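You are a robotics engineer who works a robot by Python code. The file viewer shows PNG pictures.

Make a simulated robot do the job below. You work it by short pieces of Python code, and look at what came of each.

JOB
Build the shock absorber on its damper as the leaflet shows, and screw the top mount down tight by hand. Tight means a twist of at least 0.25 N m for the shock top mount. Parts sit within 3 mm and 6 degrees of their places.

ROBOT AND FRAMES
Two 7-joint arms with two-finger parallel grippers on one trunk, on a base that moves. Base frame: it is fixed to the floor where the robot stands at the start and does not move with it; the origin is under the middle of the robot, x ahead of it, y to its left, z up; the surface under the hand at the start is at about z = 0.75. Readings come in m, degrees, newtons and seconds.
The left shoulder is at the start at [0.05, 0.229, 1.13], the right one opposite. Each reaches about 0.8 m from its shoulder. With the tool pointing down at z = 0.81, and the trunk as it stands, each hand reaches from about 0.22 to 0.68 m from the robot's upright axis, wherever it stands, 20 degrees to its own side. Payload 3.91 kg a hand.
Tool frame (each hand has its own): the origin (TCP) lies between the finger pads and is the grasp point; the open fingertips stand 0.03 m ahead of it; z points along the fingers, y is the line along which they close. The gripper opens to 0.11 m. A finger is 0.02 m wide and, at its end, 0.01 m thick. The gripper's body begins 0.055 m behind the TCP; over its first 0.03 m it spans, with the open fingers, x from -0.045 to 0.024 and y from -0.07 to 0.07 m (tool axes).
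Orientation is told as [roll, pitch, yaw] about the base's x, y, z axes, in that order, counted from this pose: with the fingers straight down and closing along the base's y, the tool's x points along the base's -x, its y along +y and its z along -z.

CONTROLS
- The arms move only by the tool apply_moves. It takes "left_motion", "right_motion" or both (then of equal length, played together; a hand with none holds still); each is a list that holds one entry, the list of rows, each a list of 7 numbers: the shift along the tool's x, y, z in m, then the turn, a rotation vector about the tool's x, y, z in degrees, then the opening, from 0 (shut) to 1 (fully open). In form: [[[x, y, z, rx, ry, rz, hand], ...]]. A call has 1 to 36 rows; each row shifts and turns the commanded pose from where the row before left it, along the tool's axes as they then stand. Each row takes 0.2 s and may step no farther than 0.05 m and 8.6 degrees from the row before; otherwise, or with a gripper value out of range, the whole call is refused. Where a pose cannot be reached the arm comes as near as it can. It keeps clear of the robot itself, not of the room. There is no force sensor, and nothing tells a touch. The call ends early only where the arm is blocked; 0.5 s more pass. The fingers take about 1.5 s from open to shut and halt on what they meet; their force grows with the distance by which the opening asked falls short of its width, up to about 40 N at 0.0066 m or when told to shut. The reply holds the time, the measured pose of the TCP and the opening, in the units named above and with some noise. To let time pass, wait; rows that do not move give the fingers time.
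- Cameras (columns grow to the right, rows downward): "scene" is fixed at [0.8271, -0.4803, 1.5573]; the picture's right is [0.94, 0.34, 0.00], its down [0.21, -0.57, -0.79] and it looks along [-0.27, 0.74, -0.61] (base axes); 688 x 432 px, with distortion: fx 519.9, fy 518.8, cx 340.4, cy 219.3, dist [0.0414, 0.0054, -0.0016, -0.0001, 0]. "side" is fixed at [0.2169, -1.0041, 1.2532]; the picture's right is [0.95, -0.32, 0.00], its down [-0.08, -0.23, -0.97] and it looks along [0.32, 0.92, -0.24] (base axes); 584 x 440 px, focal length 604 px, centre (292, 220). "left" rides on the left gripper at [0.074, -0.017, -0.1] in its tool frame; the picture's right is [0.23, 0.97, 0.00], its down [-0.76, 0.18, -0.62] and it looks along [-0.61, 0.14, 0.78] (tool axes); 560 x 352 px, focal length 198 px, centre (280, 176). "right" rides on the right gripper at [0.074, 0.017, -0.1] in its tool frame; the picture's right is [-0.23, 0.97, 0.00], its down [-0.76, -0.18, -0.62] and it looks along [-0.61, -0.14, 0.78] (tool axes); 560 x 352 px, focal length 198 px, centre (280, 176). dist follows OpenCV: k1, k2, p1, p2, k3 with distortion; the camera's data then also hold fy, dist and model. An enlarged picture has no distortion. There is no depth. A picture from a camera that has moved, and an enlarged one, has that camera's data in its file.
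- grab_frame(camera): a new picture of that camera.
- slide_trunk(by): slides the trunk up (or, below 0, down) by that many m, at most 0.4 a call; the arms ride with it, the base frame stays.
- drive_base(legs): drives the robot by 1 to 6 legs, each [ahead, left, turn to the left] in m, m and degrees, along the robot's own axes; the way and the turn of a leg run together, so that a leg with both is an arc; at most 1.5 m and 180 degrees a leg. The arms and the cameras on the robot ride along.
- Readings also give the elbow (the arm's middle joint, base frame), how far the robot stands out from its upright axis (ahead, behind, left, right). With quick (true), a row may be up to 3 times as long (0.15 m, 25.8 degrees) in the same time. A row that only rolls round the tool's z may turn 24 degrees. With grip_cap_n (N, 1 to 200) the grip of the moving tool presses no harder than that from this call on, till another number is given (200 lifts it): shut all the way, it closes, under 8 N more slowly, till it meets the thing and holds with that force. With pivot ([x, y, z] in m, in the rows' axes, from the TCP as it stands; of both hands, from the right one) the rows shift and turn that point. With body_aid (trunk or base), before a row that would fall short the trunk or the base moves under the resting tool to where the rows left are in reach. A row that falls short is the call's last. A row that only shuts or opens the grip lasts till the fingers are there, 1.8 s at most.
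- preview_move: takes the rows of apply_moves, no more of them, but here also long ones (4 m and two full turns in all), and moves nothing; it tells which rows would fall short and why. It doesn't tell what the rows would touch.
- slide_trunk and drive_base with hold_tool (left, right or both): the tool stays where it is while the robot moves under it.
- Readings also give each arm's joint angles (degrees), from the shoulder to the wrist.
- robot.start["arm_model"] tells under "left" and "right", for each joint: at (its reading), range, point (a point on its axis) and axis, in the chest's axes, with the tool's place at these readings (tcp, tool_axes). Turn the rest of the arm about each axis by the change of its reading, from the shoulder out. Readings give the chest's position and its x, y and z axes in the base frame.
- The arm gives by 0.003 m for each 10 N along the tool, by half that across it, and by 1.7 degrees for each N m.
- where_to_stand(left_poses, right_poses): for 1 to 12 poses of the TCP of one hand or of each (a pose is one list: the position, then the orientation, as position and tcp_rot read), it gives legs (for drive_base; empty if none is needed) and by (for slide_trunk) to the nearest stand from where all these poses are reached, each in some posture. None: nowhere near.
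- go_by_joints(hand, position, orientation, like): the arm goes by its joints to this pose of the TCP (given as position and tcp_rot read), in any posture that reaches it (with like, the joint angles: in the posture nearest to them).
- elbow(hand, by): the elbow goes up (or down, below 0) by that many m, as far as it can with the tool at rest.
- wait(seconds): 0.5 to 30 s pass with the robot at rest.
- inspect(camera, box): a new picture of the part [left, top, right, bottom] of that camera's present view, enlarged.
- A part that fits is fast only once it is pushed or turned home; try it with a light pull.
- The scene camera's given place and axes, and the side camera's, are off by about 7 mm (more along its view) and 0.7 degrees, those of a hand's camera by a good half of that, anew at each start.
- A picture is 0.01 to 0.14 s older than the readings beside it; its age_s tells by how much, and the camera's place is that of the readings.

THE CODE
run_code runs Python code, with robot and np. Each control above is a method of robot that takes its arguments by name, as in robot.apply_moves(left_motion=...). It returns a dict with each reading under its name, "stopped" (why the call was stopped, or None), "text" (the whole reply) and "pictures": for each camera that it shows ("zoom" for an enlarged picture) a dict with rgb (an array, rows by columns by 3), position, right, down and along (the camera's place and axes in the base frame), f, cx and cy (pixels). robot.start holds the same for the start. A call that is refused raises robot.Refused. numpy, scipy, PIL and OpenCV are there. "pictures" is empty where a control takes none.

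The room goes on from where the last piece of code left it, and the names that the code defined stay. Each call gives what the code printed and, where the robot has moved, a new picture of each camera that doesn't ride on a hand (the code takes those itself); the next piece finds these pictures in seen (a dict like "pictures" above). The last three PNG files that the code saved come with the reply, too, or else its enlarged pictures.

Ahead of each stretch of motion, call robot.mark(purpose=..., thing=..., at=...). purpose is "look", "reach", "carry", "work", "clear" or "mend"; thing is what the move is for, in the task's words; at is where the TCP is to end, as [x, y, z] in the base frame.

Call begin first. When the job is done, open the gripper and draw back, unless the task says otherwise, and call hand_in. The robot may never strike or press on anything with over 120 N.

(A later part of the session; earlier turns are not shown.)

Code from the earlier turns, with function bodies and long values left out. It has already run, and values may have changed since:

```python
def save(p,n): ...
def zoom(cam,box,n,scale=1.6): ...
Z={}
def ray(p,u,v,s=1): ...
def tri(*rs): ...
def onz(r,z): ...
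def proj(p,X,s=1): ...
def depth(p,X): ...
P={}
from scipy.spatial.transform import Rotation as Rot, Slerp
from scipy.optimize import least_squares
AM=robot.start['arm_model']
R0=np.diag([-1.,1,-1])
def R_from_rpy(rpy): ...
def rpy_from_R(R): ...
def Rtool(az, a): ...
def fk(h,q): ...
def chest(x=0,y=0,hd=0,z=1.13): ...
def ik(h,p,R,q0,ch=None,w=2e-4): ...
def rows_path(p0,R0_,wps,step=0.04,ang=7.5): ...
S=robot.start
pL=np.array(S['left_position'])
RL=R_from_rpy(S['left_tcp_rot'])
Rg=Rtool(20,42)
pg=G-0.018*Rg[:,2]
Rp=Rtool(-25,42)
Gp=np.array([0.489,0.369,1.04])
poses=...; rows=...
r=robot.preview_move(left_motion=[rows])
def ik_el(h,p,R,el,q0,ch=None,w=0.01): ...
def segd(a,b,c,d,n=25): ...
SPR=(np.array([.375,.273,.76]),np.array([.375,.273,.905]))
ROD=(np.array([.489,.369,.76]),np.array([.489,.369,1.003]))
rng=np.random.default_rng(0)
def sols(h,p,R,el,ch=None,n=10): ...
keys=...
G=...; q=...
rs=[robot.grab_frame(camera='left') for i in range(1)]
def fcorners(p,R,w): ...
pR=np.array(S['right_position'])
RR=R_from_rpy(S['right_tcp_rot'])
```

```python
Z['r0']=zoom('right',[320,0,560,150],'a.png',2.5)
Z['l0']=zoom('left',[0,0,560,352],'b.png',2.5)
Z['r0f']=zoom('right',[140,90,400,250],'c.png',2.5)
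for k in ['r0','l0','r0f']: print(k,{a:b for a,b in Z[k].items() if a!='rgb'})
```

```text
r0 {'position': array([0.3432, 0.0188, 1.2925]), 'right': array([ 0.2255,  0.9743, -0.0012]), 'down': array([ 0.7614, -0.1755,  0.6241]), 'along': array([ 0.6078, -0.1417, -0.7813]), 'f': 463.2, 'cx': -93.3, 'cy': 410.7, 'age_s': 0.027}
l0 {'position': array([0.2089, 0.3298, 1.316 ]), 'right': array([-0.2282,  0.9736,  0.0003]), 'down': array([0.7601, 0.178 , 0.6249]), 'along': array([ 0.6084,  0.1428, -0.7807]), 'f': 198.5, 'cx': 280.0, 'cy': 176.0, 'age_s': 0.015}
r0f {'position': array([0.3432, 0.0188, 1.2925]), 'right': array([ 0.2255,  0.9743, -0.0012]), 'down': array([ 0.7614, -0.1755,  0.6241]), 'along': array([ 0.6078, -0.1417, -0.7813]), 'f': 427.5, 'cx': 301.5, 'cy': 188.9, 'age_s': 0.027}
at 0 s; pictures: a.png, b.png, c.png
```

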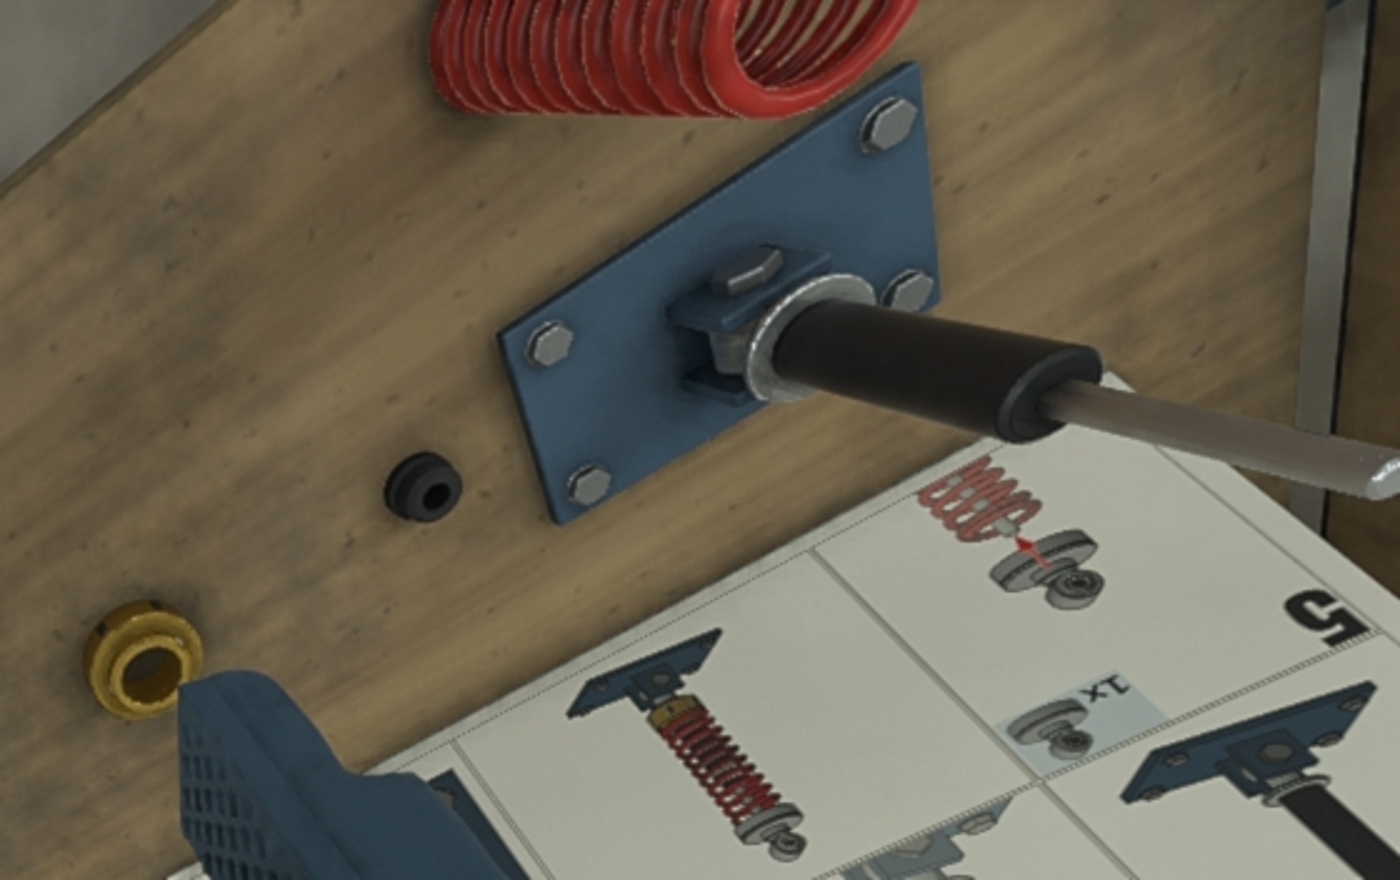

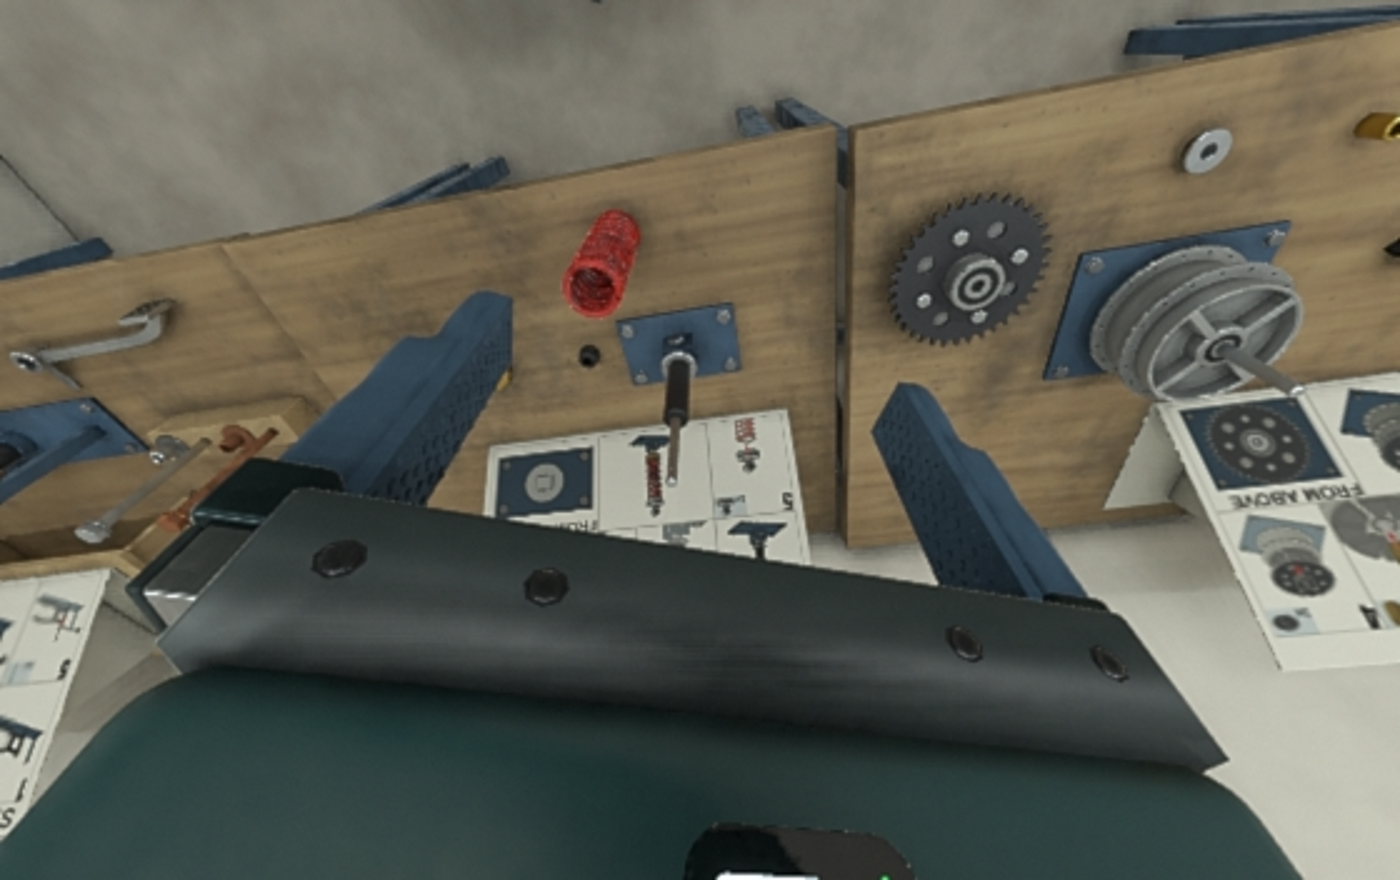

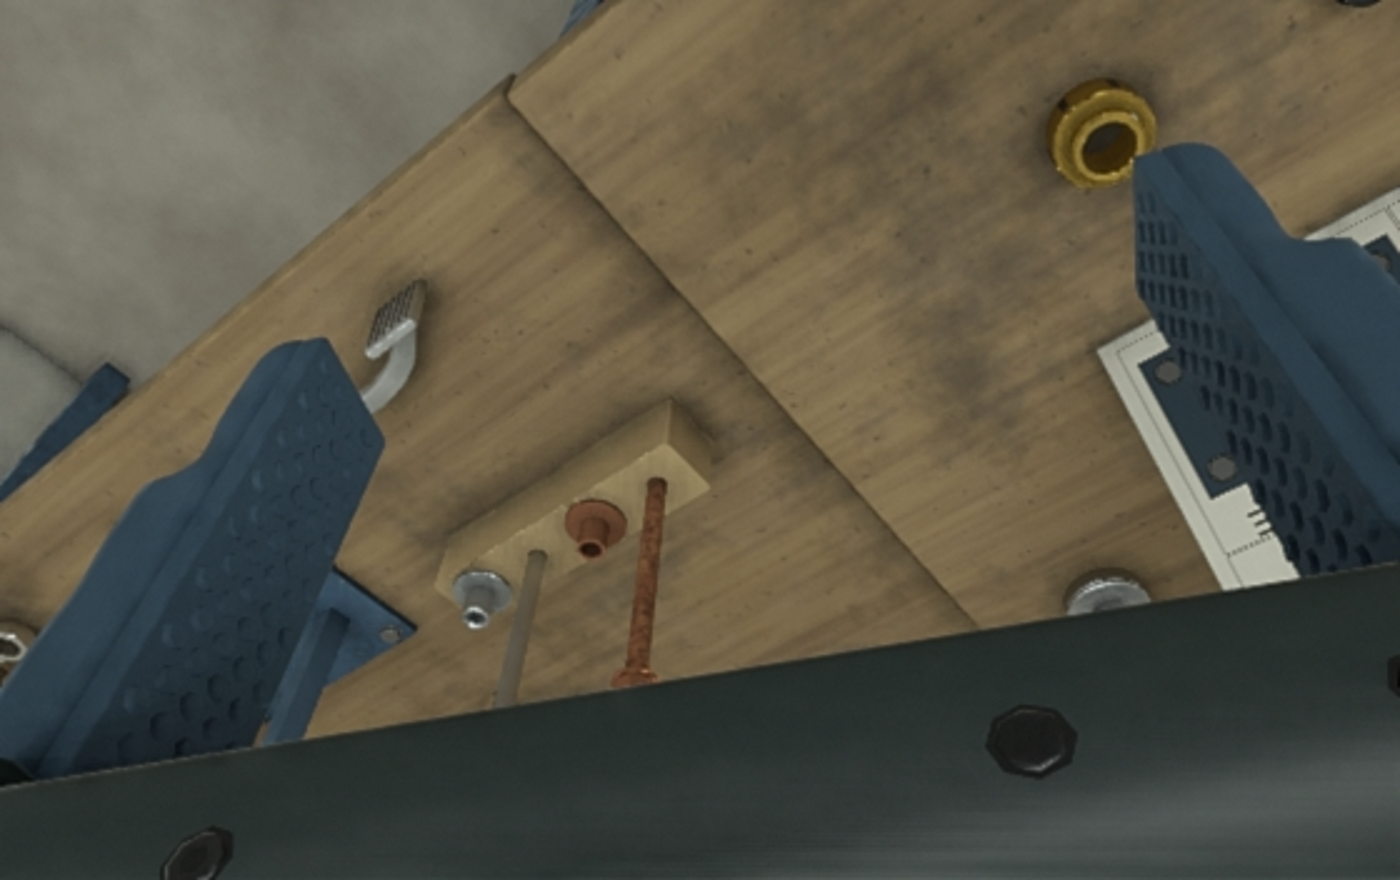

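```python
Z['l1']=zoom('left',[170,75,370,205],'a.png',2.5)
Z['l2']=zoom('left',[320,60,530,190],'b.png',2.5)
Z['dm_c']=zoom('scene',[272,150,386,285],'c.png',2)
for k in ['l1','l2','dm_c']: print(k,{a:b for a,b in Z[k].items() if a in('f','cx','cy')})
```

```text
l1 {'f': 537.5, 'cx': 307.1, 'cy': 273.5}
l2 {'f': 529.3, 'cx': -106.7, 'cy': 312.0}
dm_c {'f': 1666.3, 'cx': 380.4, 'cy': 222.1}
at 0 s; pictures: a.png, b.png, c.png
```

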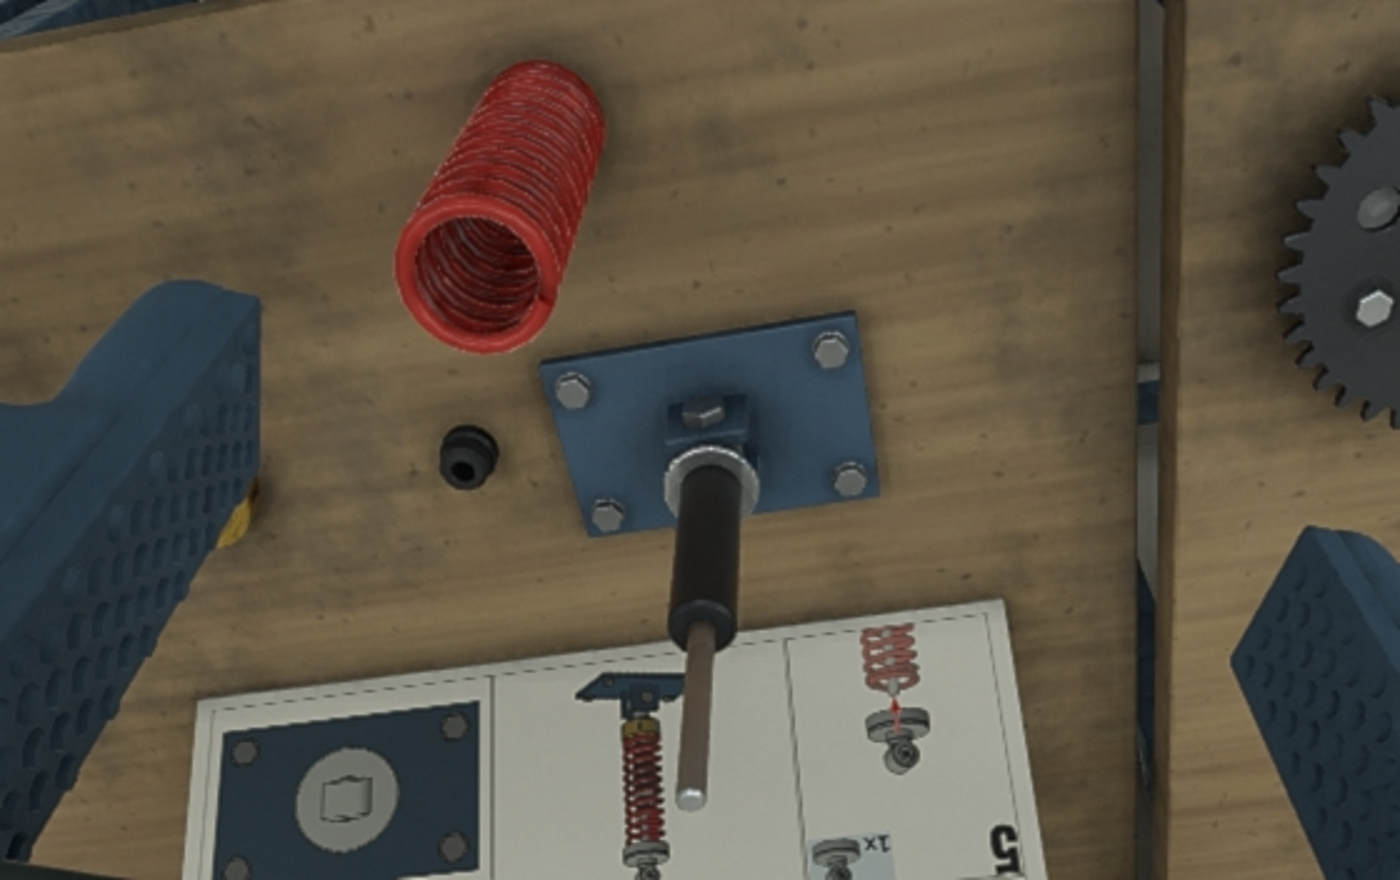

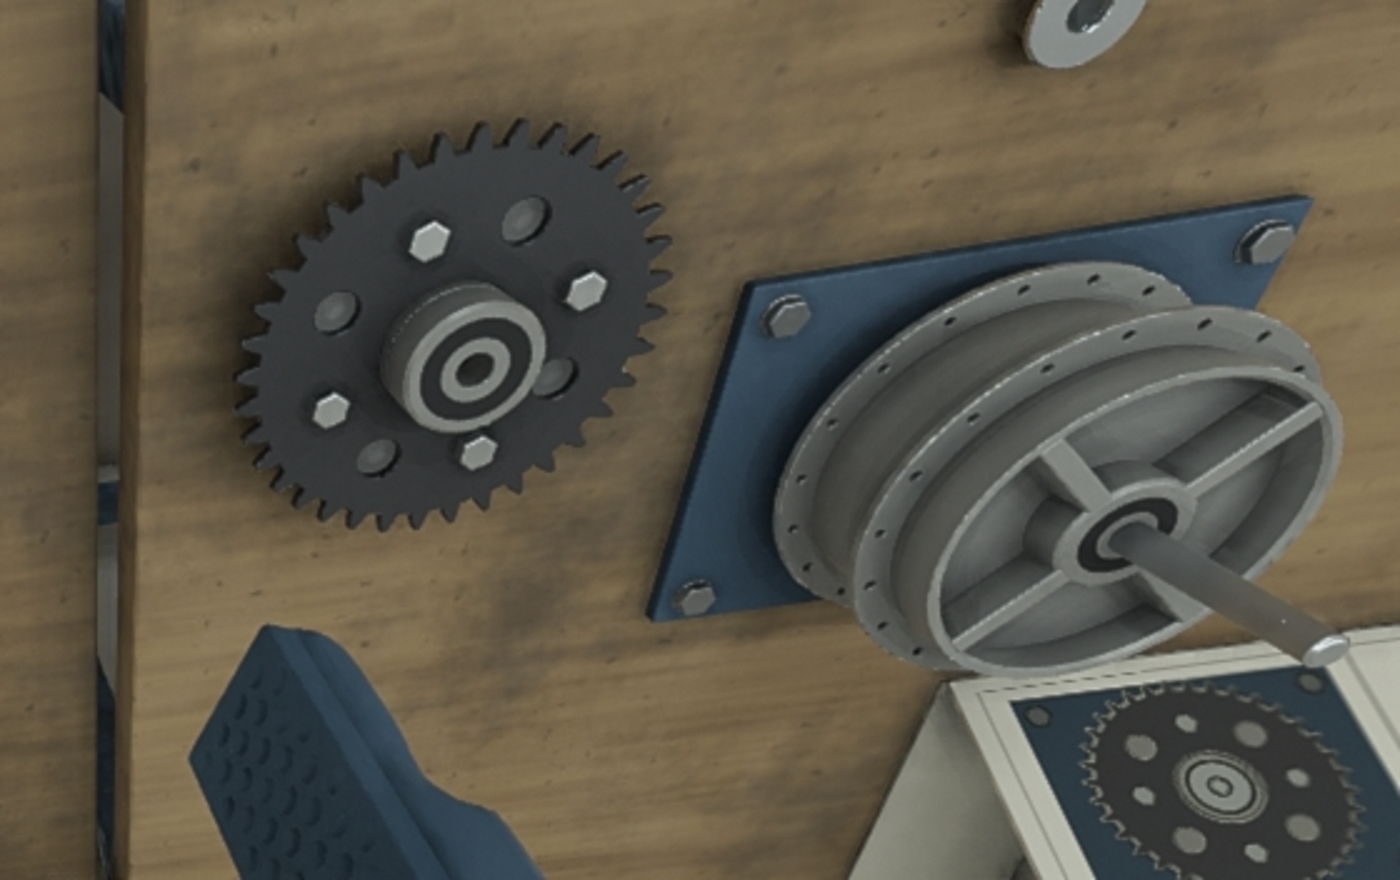

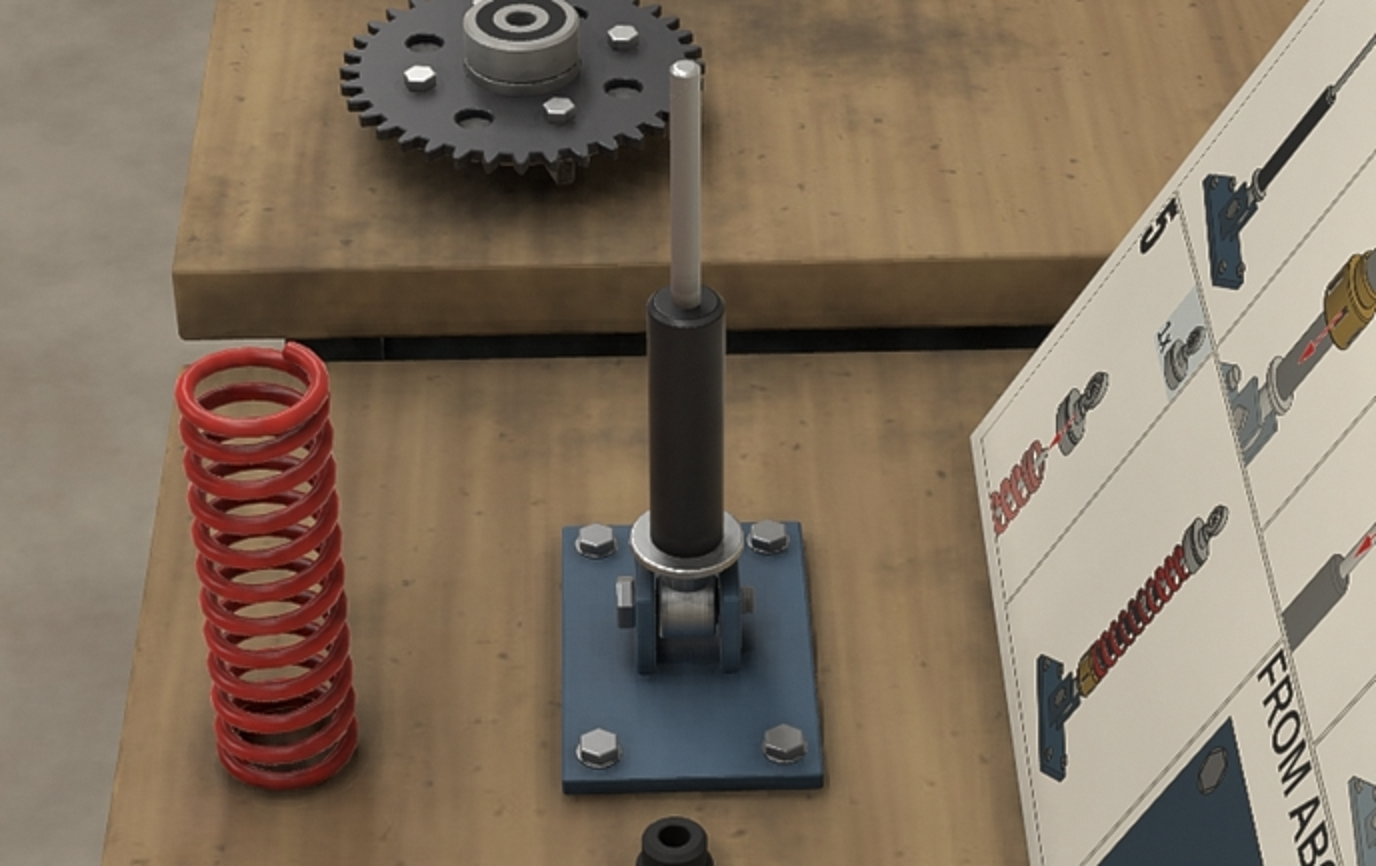

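```python
NOM={}
for h,pic,p,R in (('left',Z['l0'],pL,RL),('right',Z['r0'],pR,RR)):
    sg=-1 if h=='left' else 1
    c=np.array([0.074,0.017*sg,-0.1]);A=R.T@np.c_[pic['right'],pic['down'],pic['along']]
    print(h,R.T@(pic['position']-p),A.T)
    NOM[h]=(c,Rot.from_matrix(A).as_matrix())
for h,pic in (('scene',Z['dm_c']),('side',Z['dm_s'])):
    NOM[h]=(np.array(pic['position']),Rot.from_matrix(np.c_[pic['right'],pic['down'],pic['along']]).as_matrix())
FR={'L0':(pL,RL),'R0':(pR,RR)}   # tool poses
OBS=[] # (cam, frame or None, pic, scale, point, u, v, sigma px)
def ob(cam,fr,pic,s,d,sig=1.5):
    for k,(u,v) in d.items(): OBS.append((cam,fr,{a:pic[a] for a in('f','cx','cy')},s,k,u,v,sig))
def fc(fr,sx,sy,w=0.11): return (fr,(sx*0.0098,sy*w/2,0.0298))
ob('scene',None,Z['cb_c'],2,{'collar_top':(687,598),'bump_top':(686,95),'pc1':(489,22),'pc2':(951,10)},2)
ob('side',None,Z['cb_s'],2,{'collar_top':(848,569),'bump_top':(421,417),'pc1':(131,507),'pc2':(497,402),'bolt_fl':(143,412),'bolt_fr':(409,340)},2)
ob('scene',None,Z['dm_c'],2,{'rod_top':(685,68),'body_top':(686,300),'bolt_fl':(599,741),'bolt_fr':(785,737),'bolt_bl':(596,534),'bolt_br':(769,530),'sprocket':(520,18),'lf_BL':(971,437)})
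ob('scene',None,Z['dm_c'],2,{'spring_top':(253,386)},4)
ob('side',None,Z['dm_s'],2,{'rod_top':(559,49),'body_top':(566,289),'bolt_bl':(423,641),'sprocket':(45,337),'lf_BL':(636,548)})
ob('side',None,Z['dm_s'],2,{'spring_top':(295,374)},4)
ob('scene',None,Z['lf_c'],2,{'lf_TL':(723,38),'lf_TR':(864,370),'lf_BR':(578,656),'lf_foot':(851,655),'rustbolt':(483,846)},2)
ob('side',None,Z['lf_s'],2,{'lf_TL':(273,72),'lf_TR':(765,151),'lf_BR':(557,673),'lf_foot':(796,597),'rustbolt':(865,459)},2)
ob('scene',None,Z['mt_c'],2,{'mount_disc':(620,404),'mount_eye':(655,295)},5)
ob('side',None,Z['mt_s'],2,{'mount_disc':(546,440),'mount_eye':(552,318)},5)
ob('left','L0',Z['l1'],2.5,{'rod_top':(691,799),'body_top':(702,627),'bolt_fl':(572,391),'bolt_fr':(607,517),'bolt_bl':(830,351),'bolt_br':(850,481),'bump_top':(463,471),'lf_BL':(1004,600),'lf_BR':(197,701)})
ob('left','L0',Z['l1'],2.5,{'spring_top':(477,274),fc('L0',1,-1):(260,295),fc('L0',-1,-1):(260,470),fc('L0',1,1):(1309,526),fc('L0',-1,1):(1231,661)},3)
ob('left','L0',Z['l2'],2.5,{'sprocket':(475,369)})
ob('right','R0',Z['r0'],2.5,{'collar_top':(152,675),'bump_top':(436,494),'bolt_fl':(552,344),'bolt_fr':(590,486),'bolt_bl':(893,123),'bolt_br':(912,292),'lf_BL':(1111,372)})
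ob('right','R0',Z['r0'],2.5,{'rod_top':(1388,478),'body_top':(1058,396)},4)
ob('right','R0',Z['r0f'],2.5,{'lf_BR':(1097,350),fc('R0',1,-1):(326,337),fc('R0',-1,-1):(385,443),fc('R0',1,1):(1135,155),fc('R0',-1,1):(1137,292)},3)
ob('scene',None,Z['fr_c'],2,{fc('R0',-1,-1):(526,780),fc('R0',-1,1):(1101,272),fc('R0',1,1):(962,240)},3)
ob('scene',None,Z['fl_c'],2,{fc('L0',-1,-1):(555,656),fc('L0',-1,1):(925,412),fc('L0',1,1):(820,396)},3)
ob('side',None,Z['fr_s'],2,{fc('R0',-1,1):(543,595),fc('R0',1,1):(408,598)},3)
CAMS=['scene','side','left','right']
P['pc1']=P['plate_corner_bot'];P['pc2']=P['plate_corner2_bot'];P['bolt_br']=np.array([.495,.43,.769])
CAL={c:np.zeros(6) for c in CAMS}
def campose(cam,tool=None,cal=None):
    d=(cal or CAL)[cam];c,A=NOM[cam]
    c=c+A@d[:3];A=A@Rot.from_rotvec(d[3:]).as_matrix()
    if tool is not None: c=tool[0]+tool[1]@c;A=tool[1]@A
    return c,A
EXTRA=[]
def bundle(verbose=True):
    global CAL,Q,FRc
    names=sorted({o[4] for o in OBS if isinstance(o[4],str)});frs=sorted(FR)
    x0=np.r_[np.concatenate([CAL[c] for c in CAMS]),np.zeros(6*len(frs)),np.concatenate([P[k] for k in names])]
    def unpack(x):
        cal={c:x[6*i:6*i+6] for i,c in enumerate(CAMS)};o=24
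        fr={k:(FR[k][0]+x[o+6*i:o+6*i+3],Rot.from_rotvec(x[o+6*i+3:o+6*i+6]).as_matrix()@FR[k][1]) for i,k in enumerate(frs)};o+=6*len(frs)
        return cal,fr,{k:x[o+3*i:o+3*i+3] for i,k in enumerate(names)}
    def f(x):
        cal,fr,pt=unpack(x);r=[];cp={}
        for cam,frm,pic,s,k,u,v,sig in OBS:
            if (cam,frm) not in cp: cp[cam,frm]=campose(cam,fr[frm] if frm else None,cal)
            c,A=cp[cam,frm]
            X=pt[k] if isinstance(k,str) else fr[k[0]][0]+fr[k[0]][1]@np.array(k[1])
            d=A.T@(X-c); r+=[((pic['cx']+pic['f']*d[0]/d[2])*s-u)/sig,((pic['cy']+pic['f']*d[1]/d[2])*s-v)/sig]
        for c in CAMS:
            k=1 if c in('scene','side') else .6
            r+=list(cal[c][:3]/(np.array([.005,.005,.009])*k))+list(cal[c][3:]/np.radians(.5*k))
        for i in range(len(frs)): r+=list(x[24+6*i:27+6*i]/.0004)+list(x[27+6*i:30+6*i]/np.radians(.08))
        b=[pt[k] for k in('bolt_fl','bolt_fr','bolt_bl','bolt_br')];m=np.mean(b,0)
        r+=[(q[2]-m[2])/.0001 for q in b]+list((pt['rod_top']-m)[:2]/.0002)+list((pt['body_top']-m)[:2]/.0002)
        r+=[(pt['pc1'][2]-pt['pc2'][2])/.0002,(pt['lf_BL'][2]-pt['lf_BR'][2])/.0002,(pt['lf_TL'][2]-pt['lf_TR'][2])/.0002]
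        r+=list((pt['mount_disc']-pt['mount_eye'])[:2]/.0003)
        for e in EXTRA: r+=list(e(pt,fr,cal))
        return np.array(r)
    s=least_squares(f,x0,x_scale=0.001,loss='soft_l1',f_scale=2)
    CAL,FRc,Q=unpack(s.x); P.update(Q)
    sd=np.sqrt(np.diag(np.linalg.inv(s.jac.T@s.jac)));o=24+6*len(frs)
    if verbose:
        print('rms',np.sqrt(np.mean(s.fun**2)))
        for c in CAMS: print(c,CAL[c][:3]*1000,np.degrees(CAL[c][3:]))
        for i,k in enumerate(names): print(k,Q[k],(sd[o+3*i:o+3*i+3]*1000).round(1))
        for i,o_ in enumerate(OBS):
            if np.abs(s.fun[2*i:2*i+2]).max()>2: print('  res',o_[0],o_[1],o_[4],s.fun[2*i:2*i+2].round(1))
bundle()
```

```text
left [ 0.0735 -0.0168 -0.1017] [[ 0.2248  0.9744 -0.0024]
 [-0.7618  0.1743 -0.6239]
 [-0.6075  0.142   0.7815]]
right [ 0.0726  0.0146 -0.1009] [[-0.2255  0.9743  0.0012]
 [-0.7614 -0.1755 -0.6241]
 [-0.6078 -0.1417  0.7813]]
rms 0.5549245440307228
scene [ 4.8476  2.057  12.0628] [ 0.3193  0.1131 -0.6533]
side [3.8163 0.6741 8.7854] [ 0.2884  0.0112 -0.0996]
left [-3.3273 -1.4204  6.1369] [ 0.1312  0.1789 -0.3045]
right [ 4.0988 -0.4506  1.82  ] [-0.236  -0.0382  0.4373]
body_top [0.495  0.3704 0.9186] [0.7 0.9 1.1]
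bolt_bl [0.4435 0.4098 0.7751] [0.8 1.  1.6]
bolt_br [0.5019 0.4353 0.775 ] [0.8 1.1 1.6]
bolt_fl [0.4881 0.3058 0.7751] [0.8 0.9 1.6]
bolt_fr [0.5468 0.3306 0.775 ] [0.9 1.  1.6]
bump_top [0.5325 0.2644 0.7832] [0.8 0.9 1.5]
collar_top [0.5796 0.1463 0.7901] [0.9 0.8 1.5]
lf_BL [0.5523 0.5279 0.7674] [1.  1.6 1.8]
lf_BR [0.7113 0.1418 0.7674] [1.5 1.3 1.8]
lf_TL [0.6892 0.5811 1.0261] [1.6 3.7 1.4]
lf_TR [0.8485 0.1956 1.0261] [1.9 2.3 1.4]
lf_foot [0.8876 0.213  0.765 ] [2.2 2.8 2.5]
mount_disc [0.922  0.1376 0.777 ] [2.  1.6 2.1]
mount_eye [0.9219 0.1377 0.8018] [2.  1.6 2. ]
pc1 [0.4818 0.2892 0.7624] [0.8 1.1 1.6]
pc2 [0.5631 0.3246 0.7624] [0.9 1.2 1.6]
rod_top [0.4951 0.3704 1.0076] [0.7 0.9 0.9]
rustbolt [ 0.7295 -0.1266  0.9578] [1.6 1.5 1.4]
spring_top [0.3829 0.2782 0.9177] [0.9 1.  1.4]
sprocket [0.3231 0.6219 0.854 ] [0.9 1.7 1.7]
  res right R0 rod_top [ 2.1 -0.8]
at 0 s; pictures: none, as the robot has not moved
```

```python
TZ=0.7620
def tcp_for(G,R,g=0.018): return np.array(G,float)-g*R[:,2]
Rg=Rtool(20,42);Gc=np.array([*P['collar_top'][:2],TZ+0.019]);pg=tcp_for(Gc,Rg)
pre=pg+np.array([-0.03,-0.011,0.06])
rowsL,posesL=rows_path(pL,RL,[([0.44,0.20,1.07],Rtool(12,62),.9,7),(pre,Rg,.7,7),(pg,Rg,.7,3)])
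park=np.array([0.40,-0.30,1.17])
rowsR,posesR=rows_path(pR,RR,[(park,R0,1,7),(park,R0,1,10)])
r=robot.preview_move(left_motion=[rowsL],right_motion=[rowsR]);print(r['text'])
for q,pts in sols('left',pre,Rg,[0.3,0.5,1.05],n=20): print(q.round(0),pts[3],pts[5])
```

```text
left hand would fall short: row 12, 13, 14, 15, 16, 17 (row 12: joint 1, 2 at its end (1 is at the shoulder); short by 0.039 m and 3.0 degrees; another posture of the arm reaches the last pose; with body_aid the robot looks for a place from which the rows are in reach)
[ 50.  27. -69. 103.   7. -93.  82.] [0.2722 0.3509 0.9504] [0.4044 0.0825 0.9801]
[  26.   10.  -38.  103.  164.   91. -126.] [0.2012 0.2697 0.8617] [0.4044 0.0824 0.9802]
[ 57.  28. -77. 103.  13. -92.  89.] [0.2881 0.3597 0.9793] [0.4044 0.0824 0.9802]
[  71.   29.  -94.  103. -158.   88.  -79.] [0.3134 0.3636 1.0353] [0.4044 0.0824 0.9802]
[ 71.  29. -94. 103.  22. -88. 101.] [0.3134 0.3636 1.0354] [0.4044 0.0824 0.9802]
[ 42.  23. -59. 103.   1. -94.  75.] [0.2536 0.3359 0.9212] [0.4044 0.0825 0.9801]
at 0 s; pictures: scene, side
```

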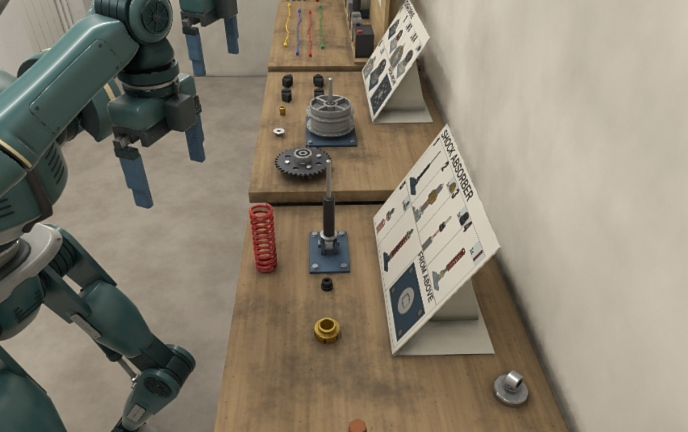

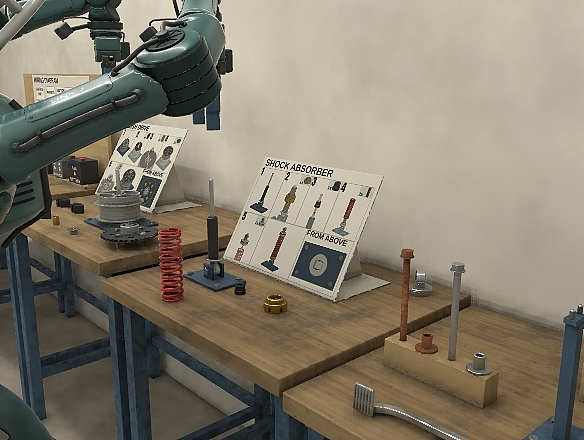

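```python
SPR=(np.array([.383,.278,.76]),np.array([.383,.278,.90]));ROD=(np.array([.495,.3704,.76]),np.array([.495,.3704,1.008]))
for az in (10,25,40):
    R=Rtool(az,42);p=tcp_for(Gc,R)
    print('az',az)
    for ez in (0.85,0.92,1.0,1.08,1.16,1.3):
        q,e,pts=ik_el('left',p,R,[0.3,0.42,ez],[71,29,-94,103,22,-88,101])
        print('  ',q.round(0),round(e,4),pts[3].round(3),'spring %.3f rod %.3f'%(segd(pts[3],pts[5],*SPR)-.025,segd(pts[3],pts[5],*ROD)))
R=Rtool(25,50);p=np.array([0.52,0.14,1.08])
q1,e,pts=ik_el('left',p,R,[0.3,0.40,1.2],[91,29,-110,103,42,-88,101]);print(q1,e,pts[3])
q0=np.array(S['left_joint angles'])
for s in np.linspace(0,1,9):
    a,b,pts=fk('left',q0+(q1-q0)*s);print(round(s,2),a+[0,0,1.13],b[:,2].round(2),pts[3]+[0,0,1.13])
```

```text
az 10
   [ 41.  28. -63.  94.   4. -73.  71.] 0.0 [0.244 0.357 0.924] spring 0.041 rod 0.207
   [ 50.  31. -75.  94.   8. -72.  80.] 0.0 [0.265 0.37  0.956] spring 0.037 rod 0.193
   [ 62.  32. -92.  94.  15. -70.  91.] 0.0 [0.293 0.375 1.003] spring 0.047 rod 0.177
   [  75.   30. -110.   94.   21.  -66.  104.] 0.0 [0.318 0.366 1.053] spring 0.068 rod 0.164
   [  86.   25. -125.   94.   26.  -62.  114.] 0.0 [0.337 0.344 1.098] spring 0.090 rod 0.165
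   [  96.   16. -141.   94.   31.  -55.  129.] 0.0 [0.352 0.3   1.148] spring 0.114 rod 0.187
az 25
   [ 45.  21. -66.  88.   1. -85.  83.] 0.0 [0.263 0.325 0.925] spring 0.049 rod 0.215
   [ 52.  24. -76.  88.   7. -85.  91.] 0.0 [0.283 0.335 0.954] spring 0.045 rod 0.199
   [ 62.  25. -91.  88.  16. -83. 101.] 0.0 [0.307 0.34  0.995] spring 0.055 rod 0.181
   [  74.   23. -107.   88.   25.  -79.  111.] 0.0 [0.329 0.333 1.042] spring 0.079 rod 0.168
   [  83.   19. -121.   88.   34.  -74.  120.] 0.0 [0.345 0.314 1.085] spring 0.105 rod 0.172
   [  94.   11. -138.   88.   43.  -65.  131.] 0.0 [0.357 0.273 1.136] spring 0.137 rod 0.201
az 40
   [ 48.  14. -67.  79.   0. -95.  94.] 0.0 [0.281 0.287 0.931] spring 0.056 rod 0.221
   [ 54.  16. -76.  79.   9. -94. 100.] 0.0 [0.298 0.297 0.955] spring 0.053 rod 0.205
   [ 63.  17. -90.  79.  19. -92. 109.] 0.0 [0.318 0.302 0.992] spring 0.064 rod 0.188
   [  72.   16. -104.   79.   31.  -88.  117.] 0.0 [0.337 0.296 1.033] spring 0.090 rod 0.175
   [  81.   13. -117.   79.   41.  -83.  125.] 0.0 [0.351 0.281 1.073] spring 0.118 rod 0.181
   [  91.    6. -135.   79.   55.  -73.  134.] 0.0 [0.36  0.245 1.123] spring 0.156 rod 0.213
[105.623   31.3155 -90.8501 106.4013  65.0538 -99.1103  95.9431] 3.7176483096340626e-06 [0.3151 0.3731 1.2037]
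0.0 [0.2829 0.347  1.215 ] [ 0. -0. -1.] [0.0232 0.4734 1.3199]
0.12 [0.2922 0.4012 1.1802] [ 0.08 -0.11 -0.99] [0.0119 0.5095 1.2578]
0.25 [0.3142 0.425  1.1319] [ 0.12 -0.19 -0.97] [0.0262 0.5318 1.195 ]
0.38 [0.3504 0.416  1.0849] [ 0.13 -0.24 -0.96] [0.064  0.5391 1.1422]
0.5 [0.3948 0.3785 1.0508] [ 0.13 -0.23 -0.96] [0.1189 0.5311 1.1083]
0.62 [0.4384 0.3219 1.0351] [ 0.16 -0.17 -0.97] [0.1815 0.5087 1.0987]
0.75 [0.4746 0.2572 1.037 ] [ 0.23 -0.04 -0.97] [0.2412 0.4733 1.1142]
0.88 [0.5014 0.1944 1.0528] [ 0.38  0.12 -0.92] [0.2882 0.4272 1.1516]
1.0 [0.52 0.14 1.08] [ 0.58  0.27 -0.77] [0.3151 0.3731 1.2037]
at 0 s; pictures: none, as the robot has not moved
```

```python
def hand_pts(p,R,w=0.11,h='left'):
    sg=-1 if h=='left' else 1
    L=[[sx*.01,sy*(w/2+.012),z] for sx in(-1,1) for sy in(-1,1) for z in(.03,0,-.03,-.055)]
    L+=[[x,y,z] for x in(-.024,.024) for y in(-.06,-.03,0,.03,.06) for z in(-.055,-.085,-.11)]
    L+=[[-.045,y,z] for y in(-.022,0,.022) for z in(-.06,-.1)]
    L+=[[x,sg*.017+y,z] for x,z in((.095,-.1036),(.113,-.1256),(.07,-.11),(.09,-.145)) for y in(-.02,0,.02)]
    L+=[[.045*np.cos(t),.045*np.sin(t),z] for t in np.linspace(0,6.28,9)[:-1] for z in(-.12,-.15,-.19,-.22)]
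    return p+np.array(L)@R.T
def clr(pts,seg,r):
    a,b=seg;z=np.clip(pts[:,2],a[2],b[2]);dr=np.maximum(np.linalg.norm(pts[:,:2]-a[:2],axis=1)-r,0)
    return np.hypot(dr,pts[:,2]-z).min()
SPRf=(np.array([.383,.278,.76]),np.array([.383,.278,.921]))
for p,az,a,el in (([0.50,0.13,1.16],20,45,[.28,.4,1.25]),([0.45,0.15,1.15],10,50,[.25,.45,1.25]),([0.44,0.14,1.12],10,55,[.25,.45,1.2]),([0.46,0.10,1.10],15,50,[.25,.45,1.2]),([0.42,0.2,1.18],0,50,[.2,.5,1.2])):
    R=Rtool(az,a);q1,e,pts=ik_el('left',p,R,el,[91,29,-110,103,42,-88,101]);c=[];tr=[]
    for s in np.linspace(0,1,17):
        x,b,pp=fk('left',q0+(q1-q0)*s);x=x+[0,0,1.13];c.append(clr(hand_pts(x,b),ROD,.005));tr.append(x)
    print(p,q1.round(0),round(e,4),pts[3].round(2),'rod clr %.3f'%min(c),np.array(tr)[[4,8,12]].round(2).tolist())
```

```text
[0.5, 0.13, 1.16] [ 118.   31.  -91.  108.   71. -100.   92.] 0.0 [0.29 0.37 1.26] rod clr 0.069 [[0.31, 0.42, 1.15], [0.39, 0.37, 1.09], [0.47, 0.24, 1.1]]
[0.45, 0.15, 1.15] [121.  41. -90. 120.  80. -94.  86.] 0.0 [0.26 0.42 1.26] rod clr 0.097 [[0.3, 0.41, 1.15], [0.37, 0.36, 1.1], [0.43, 0.25, 1.11]]
[0.44, 0.14, 1.12] [ 111.   40.  -83.  121.   79. -100.   88.] 0.0 [0.28 0.41 1.22] rod clr 0.098 [[0.3, 0.41, 1.15], [0.36, 0.36, 1.09], [0.42, 0.25, 1.09]]
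[0.46, 0.1, 1.1] [ 110.   30.  -88.  117.   71. -100.   98.] 0.0 [0.31 0.37 1.23] rod clr 0.091 [[0.31, 0.41, 1.13], [0.38, 0.35, 1.07], [0.44, 0.22, 1.07]]
[0.42, 0.2, 1.18] [117.  55. -77. 125.  85. -96.  69.] 0.0 [0.22 0.47 1.22] rod clr 0.122 [[0.29, 0.4, 1.17], [0.34, 0.38, 1.13], [0.4, 0.29, 1.14]]
at 0 s; pictures: none, as the robot has not moved
```

```python
CMD={'left':(pL.copy(),RL.copy()),'right':(pR.copy(),RR.copy())};OP={'left':1.,'right':1.};LAST=dict(S)
def meas(h,r=None):
    r=r or LAST; return np.array(r[h+'_position']),R_from_rpy(r[h+'_tcp_rot'])
def smooth(p0,Ra,op0,wps,step=0.04,ang=7.5,rnd=0.04,end_slow=True,n=None):
    """rounded polyline through wps=(p,R,opening); returns poses"""
    ps=[np.array(p0,float)]+[np.array(w[0],float) for w in wps];Rs=[Ra]+[w[1] for w in wps];os_=[op0]+[w[2] for w in wps]
    L=[max(np.linalg.norm(ps[i+1]-ps[i]),np.degrees(np.linalg.norm(Rot.from_matrix(Rs[i].T@Rs[i+1]).as_rotvec()))*step/ang,1e-6) for i in range(len(wps))]
    s=np.r_[0,np.cumsum(L)];ps=np.array(ps);sl=Slerp(s,Rot.from_matrix(Rs))
    def at(u):
        w=min(rnd,u,s[-1]-u);us=np.clip(u+np.linspace(-w,w,9),0,s[-1])
        return np.array([np.interp(us,s,ps[:,k]).mean() for k in range(3)]),sl(us).mean().as_matrix(),float(np.interp(u,s,os_))
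    if n is None: n=max(1,int(np.ceil(s[-1]/step+(1.2 if s[-1]>step else 0))))
    wt=np.ones(n)
    if n>=3: wt[0]=.6;wt[-1]=.5 if end_slow else 1
    u=np.minimum(np.cumsum(wt)/wt.sum()*s[-1],s[-1])
    return [at(x) for x in u]
def torows(p,R,poses):
    rows=[]
    for p1,R1,op in poses:
        rows.append([float(x) for x in (*(R.T@(p1-p)),*np.degrees(Rot.from_matrix(R.T@R1).as_rotvec()),np.clip(op,0,1))]);p,R=p1,R1
    return rows
def report(r,h):
    p,R=meas(h,r);c=CMD[h]
    print(h,'t',r['time_s'],'pos',p,'err mm',((p-c[0])*1000).round(1),'rot err',np.degrees(Rot.from_matrix(R@c[1].T).as_rotvec()).round(2),'w',r[h+'_width'],'\n  q',r[h+'_joint angles'],'el',r[h+'_elbow'],'chest',r['chest position'],'stopped',r['stopped'])
def play(h,poses,preview=False,**kw):
    global LAST
    rows=torows(*CMD[h],poses)
    if preview: r=robot.preview_move(**{h+'_motion':[rows]});print(len(rows),r['text']);return r
    r=robot.apply_moves(**{h+'_motion':[rows]},**kw);LAST=r
    CMD[h]=(poses[-1][0].copy(),poses[-1][1].copy());OP[h]=poses[-1][2];report(r,h)
    if r['stopped']: print(r['text'])
    return r
def go(h,wps,preview=False,kw={},**k): return play(h,smooth(*CMD[h],OP[h],wps,**k),preview,**kw)
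park=np.array([0.40,-0.30,1.17])
robot.mark(purpose='clear',thing='room for the left arm to reach the collar',at=park.tolist())
r=go('right',[(park,R0,1)])
print(r['text'],r['pictures'].keys())
if not r['stopped']:
    R=Rtool(20,50);p=np.array([0.46,0.10,1.10])
    q1,e,pts=ik_el('left',p,R,[.25,.45,1.2],[110,30,-88,117,71,-100,98]);print(q1,e)
    robot.mark(purpose='reach',thing='collar',at=tcp_for(Gc,Rtool(30,42)).tolist())
    r=robot.go_by_joints(hand='left',position=p.tolist(),orientation=rpy_from_R(R).tolist(),like=q1.tolist());LAST=r
    CMD['left']=(p,R);report(r,'left');print(r['text'])
```

```text
right t 2.3 pos [ 0.4013 -0.3024  1.1701] err mm [ 1.3 -2.4  0.1] rot err [0.1 0.  0.1] w 0.1098 
  q [132.2, 57.9, -101.7, 98.9, -63.6, 110.2, -136.5] el [0.1871, -0.483, 1.2467] chest [0.0003, -0.0004, 1.1297] stopped None
time_s: 2.3
left_position: [0.2824, 0.3468, 1.2145]
left_tcp_rot: [-0.1, -0.1, 0.2]
left_width: 0.1102
left_joint angles: [13.6, 126.9, 18.9, 110.7, 137.3, -103.6, 28.7]
left_elbow: [0.0243, 0.4724, 1.3202]
right_position: [0.4013, -0.3024, 1.1701]
right_tcp_rot: [0.1, 0.0, 0.1]
right_width: 0.1098
right_joint angles: [132.2, 57.9, -101.7, 98.9, -63.6, 110.2, -136.5]
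right_elbow: [0.1871, -0.483, 1.2467]
right joints allow a turn about the tool's z of: [320.0, -30.0]
trunk travel left (down, up): [-0.35, 0.153]
robot x, y, heading: [0.0013, -0.0031, 0.0]
stands out: [0.449, 0.295, 0.547, 0.547]
chest position: [0.0003, -0.0004, 1.1297]
chest axes: [[1.0, 0.0, 0.0001], [0.0, 1.0, -0.0001], [-0.0001, 0.0001, 1.0]] dict_keys([])
[ 109.9794   27.9951  -88.506   115.3422   71.7213 -103.1277  102.5577] 1.411524484421634e-05
Traceback (most recent call last):
  File "code19", line 43, in <module>
    r=robot.go_by_joints(hand='left',position=p.tolist(),orientation=rpy_from_R(R).tolist(),like=q1.tolist());LAST=r
Refused: it found no way there; nothing moved
at 2 s; pictures: scene, side
```

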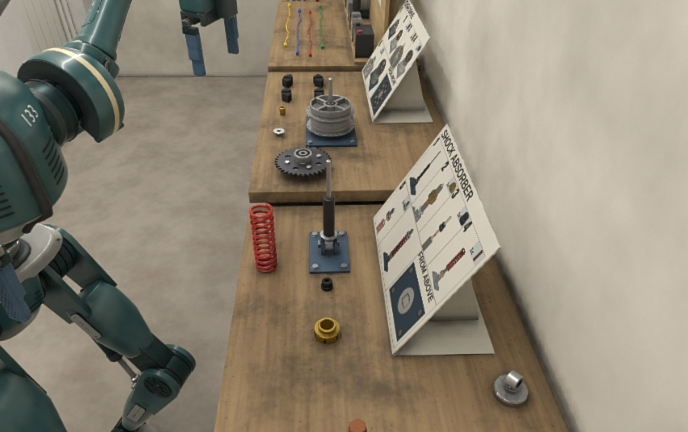

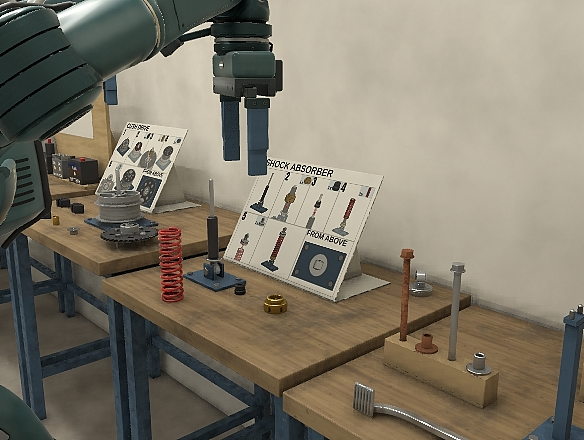

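```python
q0=np.array(LAST['left_joint angles'])
def swing(q1):
    tr=[];c=[];tip=[]
    for s in np.linspace(0,1,21):
        x,b,pp=fk('left',q0+(q1-q0)*s);x=x+[0,0,1.13];hp=hand_pts(x,b);c.append(min(clr(hp,ROD,.005),clr(hp,SPRf,.025)));tr.append(x)
    tr=np.array(tr);lin=tr[0]+np.linspace(0,1,21)[:,None]*(tr[-1]-tr[0])
    return min(c),np.linalg.norm(tr-lin,axis=1).max(),min(tr[0,2],tr[-1,2])-tr[:,2].min()
print('refused one',swing(q1))
C=[]
for p in ([0.40,0.2,1.10],[0.42,0.16,1.06],[0.38,0.24,1.10],[0.44,0.12,1.04],[0.36,0.28,1.14]):
  for az,a in ((5,55),(10,65)):
    for el in ([.2,.5,1.05],[.2,.5,1.15],[.2,.45,1.3]):
        R=Rtool(az,a);q,e,pts=ik_el('left',p,R,el,[90,50,-70,120,70,-95,70])
        C.append((p,az,a,q));print(len(C)-1,p,az,a,q.round(0),round(e,4),pts[3].round(2),np.round(swing(q),3))
```

```text
refused one (np.float64(0.0934907655426669), np.float64(0.16152523338213765), np.float64(0.041666220237223106))
0 [0.4, 0.2, 1.1] 5 55 [  80.   48.  -49.  134.   71. -115.   75.] 0.0 [0.27 0.45 1.11] [0.107 0.131 0.029]
1 [0.4, 0.2, 1.1] 5 55 [ 101.   56.  -72.  134.   78. -100.   80.] 0.0 [0.24 0.47 1.17] [0.111 0.123 0.022]
2 [0.4, 0.2, 1.1] 5 55 [ 143.   53. -119.  134.   88.  -76.   83.] 0.0 [0.18 0.47 1.28] [0.116 0.105 0.011]
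3 [0.4, 0.2, 1.1] 10 65 [  88.   48.  -56.  127.   82. -115.   81.] 0.0 [0.27 0.45 1.13] [0.117 0.126 0.024]
4 [0.4, 0.2, 1.1] 10 65 [ 103.   52.  -73.  127.   87. -104.   82.] 0.0 [0.25 0.46 1.18] [0.12  0.119 0.019]
5 [0.4, 0.2, 1.1] 10 65 [ 143.   50. -118.  127.   99.  -79.   81.] 0.0 [0.19 0.45 1.29] [0.117 0.099 0.007]
6 [0.42, 0.16, 1.06] 5 55 [  80.   43.  -60.  132.   63. -111.   80.] 0.0 [0.29 0.43 1.1 ] [0.084 0.15  0.026]
7 [0.42, 0.16, 1.06] 5 55 [101.  48. -82. 132.  71. -96.  86.] 0.0 [0.27 0.45 1.18] [0.085 0.137 0.015]
8 [0.42, 0.16, 1.06] 5 55 [ 137.   42. -121.  132.   81.  -70.   93.] 0.0 [0.22 0.43 1.3 ] [0.088 0.111 0.002]
9 [0.42, 0.16, 1.06] 10 65 [  83.   40.  -60.  125.   73. -114.   84.] 0.0 [0.3  0.42 1.11] [0.084 0.145 0.021]
10 [0.42, 0.16, 1.06] 10 65 [102.  45. -82. 125.  81. -98.  87.] 0.0 [0.28 0.44 1.18] [0.086 0.131 0.01 ]
11 [0.42, 0.16, 1.06] 10 65 [ 136.   41. -119.  125.   94.  -73.   88.] 0.0 [0.23 0.42 1.3 ] [0.092 0.105 0.002]
12 [0.38, 0.24, 1.1] 5 55 [  73.   56.  -38.  138.   75. -115.   70.] 0.0 [0.23 0.48 1.09] [0.121 0.112 0.02 ]
13 [0.38, 0.24, 1.1] 5 55 [  93.   65.  -61.  138.   80. -102.   74.] 0.0 [0.2  0.5  1.15] [0.122 0.11  0.016]
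14 [0.38, 0.24, 1.1] 5 55 [ 157.   61. -131.  138.   90.  -73.   76.] 0.0 [0.13 0.49 1.27] [0.119 0.096 0.011]
15 [0.38, 0.24, 1.1] 10 65 [  84.   56.  -50.  131.   85. -115.   77.] 0.0 [0.23 0.48 1.12] [0.129 0.11  0.017]
16 [0.38, 0.24, 1.1] 10 65 [  98.   61.  -65.  131.   88. -107.   77.] 0.0 [0.21 0.49 1.16] [0.129 0.108 0.015]
17 [0.38, 0.24, 1.1] 10 65 [ 152.   58. -126.  131.  100.  -79.   75.] 0.0 [0.15 0.48 1.28] [0.12  0.092 0.008]
18 [0.44, 0.12, 1.04] 5 55 [  81.   35.  -67.  126.   58. -108.   83.] 0.0 [0.31 0.39 1.1 ] [0.059 0.168 0.027]
19 [0.44, 0.12, 1.04] 5 55 [100.  39. -87. 126.  67. -94.  90.] 0.0 [0.3  0.41 1.18] [0.063 0.151 0.013]
20 [0.44, 0.12, 1.04] 5 55 [ 130.   33. -119.  126.   78.  -70.   98.] 0.0 [0.26 0.39 1.3 ] [0.074 0.122 0.001]
21 [0.44, 0.12, 1.04] 10 65 [  83.   33.  -66.  119.   68. -111.   86.] 0.0 [0.32 0.38 1.11] [0.061 0.161 0.021]
22 [0.44, 0.12, 1.04] 10 65 [101.  37. -86. 119.  78. -96.  90.] 0.0 [0.3  0.4  1.18] [0.067 0.145 0.007]
23 [0.44, 0.12, 1.04] 10 65 [ 130.   32. -117.  119.   92.  -71.   93.] 0.0 [0.27 0.38 1.3 ] [0.08  0.115 0.001]
24 [0.36, 0.28, 1.14] 5 55 [  78.   65.  -32.  136.   85. -115.   65.] 0.0 [0.19 0.5  1.12] [0.157 0.092 0.021]
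25 [0.36, 0.28, 1.14] 5 55 [  83.   67.  -38.  136.   86. -112.   65.] 0.0 [0.18 0.51 1.13] [0.157 0.092 0.02 ]
26 [0.36, 0.28, 1.14] 5 55 [ 164.   72. -128.  136.   96.  -84.   64.] 0.0 [0.09 0.52 1.23] [0.143 0.097 0.027]
27 [0.36, 0.28, 1.14] 10 65 [  93.   65.  -50.  130.   94. -115.   71.] 0.0 [0.19 0.5  1.15] [0.161 0.096 0.021]
28 [0.36, 0.28, 1.14] 10 65 [  93.   65.  -50.  130.   94. -115.   71.] 0.0 [0.19 0.5  1.15] [0.161 0.096 0.021]
29 [0.36, 0.28, 1.14] 10 65 [ 157.   67. -122.  130.  104.  -90.   67.] 0.0 [0.11 0.51 1.25] [0.149 0.093 0.025]
at 2 s; pictures: none, as the robot has not moved
```

```python
robot.mark(purpose='reach',thing='collar',at=tcp_for(Gc,Rtool(30,42)).tolist())
for i in (7,10,4,2):
    p,az,a,q1=C[i];R=Rtool(az,a);p=np.array(p)
    try:
        r=robot.go_by_joints(hand='left',position=p.tolist(),orientation=rpy_from_R(R).tolist(),like=q1.tolist())
    except robot.Refused as e:
        print(i,e);continue
    LAST=r;CMD['left']=(p,R);print(i);report(r,'left');print(r['text']);break
```

```text
7
left t 5.7 pos [0.4191 0.1602 1.06  ] err mm [-0.9  0.2  0. ] rot err [0.07 0.11 0.06] w 0.1102 
  q [100.0, 47.3, -80.3, 131.4, 71.2, -97.3, 86.0] el [0.2715, 0.4409, 1.1673] chest [0.0004, -0.0001, 1.1262] stopped None
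time_s: 5.7
left_position: [0.4191, 0.1602, 1.06]
left_tcp_rot: [0.1, -34.9, 5.0]
left_width: 0.1102
left_joint angles: [100.0, 47.3, -80.3, 131.4, 71.2, -97.3, 86.0]
left_elbow: [0.2715, 0.4409, 1.1673]
right_position: [0.4014, -0.3019, 1.1704]
right_tcp_rot: [0.0, 0.0, 0.0]
right_width: 0.1098
right_joint angles: [133.3, 57.4, -102.7, 98.5, -63.1, 110.2, -136.7]
right_elbow: [0.1851, -0.4822, 1.251]
trunk travel left (down, up): [-0.35, 0.153]
robot x, y, heading: [0.0013, -0.0031, 0.0]
stands out: [0.45, 0.295, 0.506, 0.546]
chest position: [0.0004, -0.0001, 1.1262]
chest axes: [[1.0, 0.0, -0.0002], [0.0, 1.0, 0.0], [0.0002, 0.0, 1.0]]
at 6 s; pictures: scene, side
```

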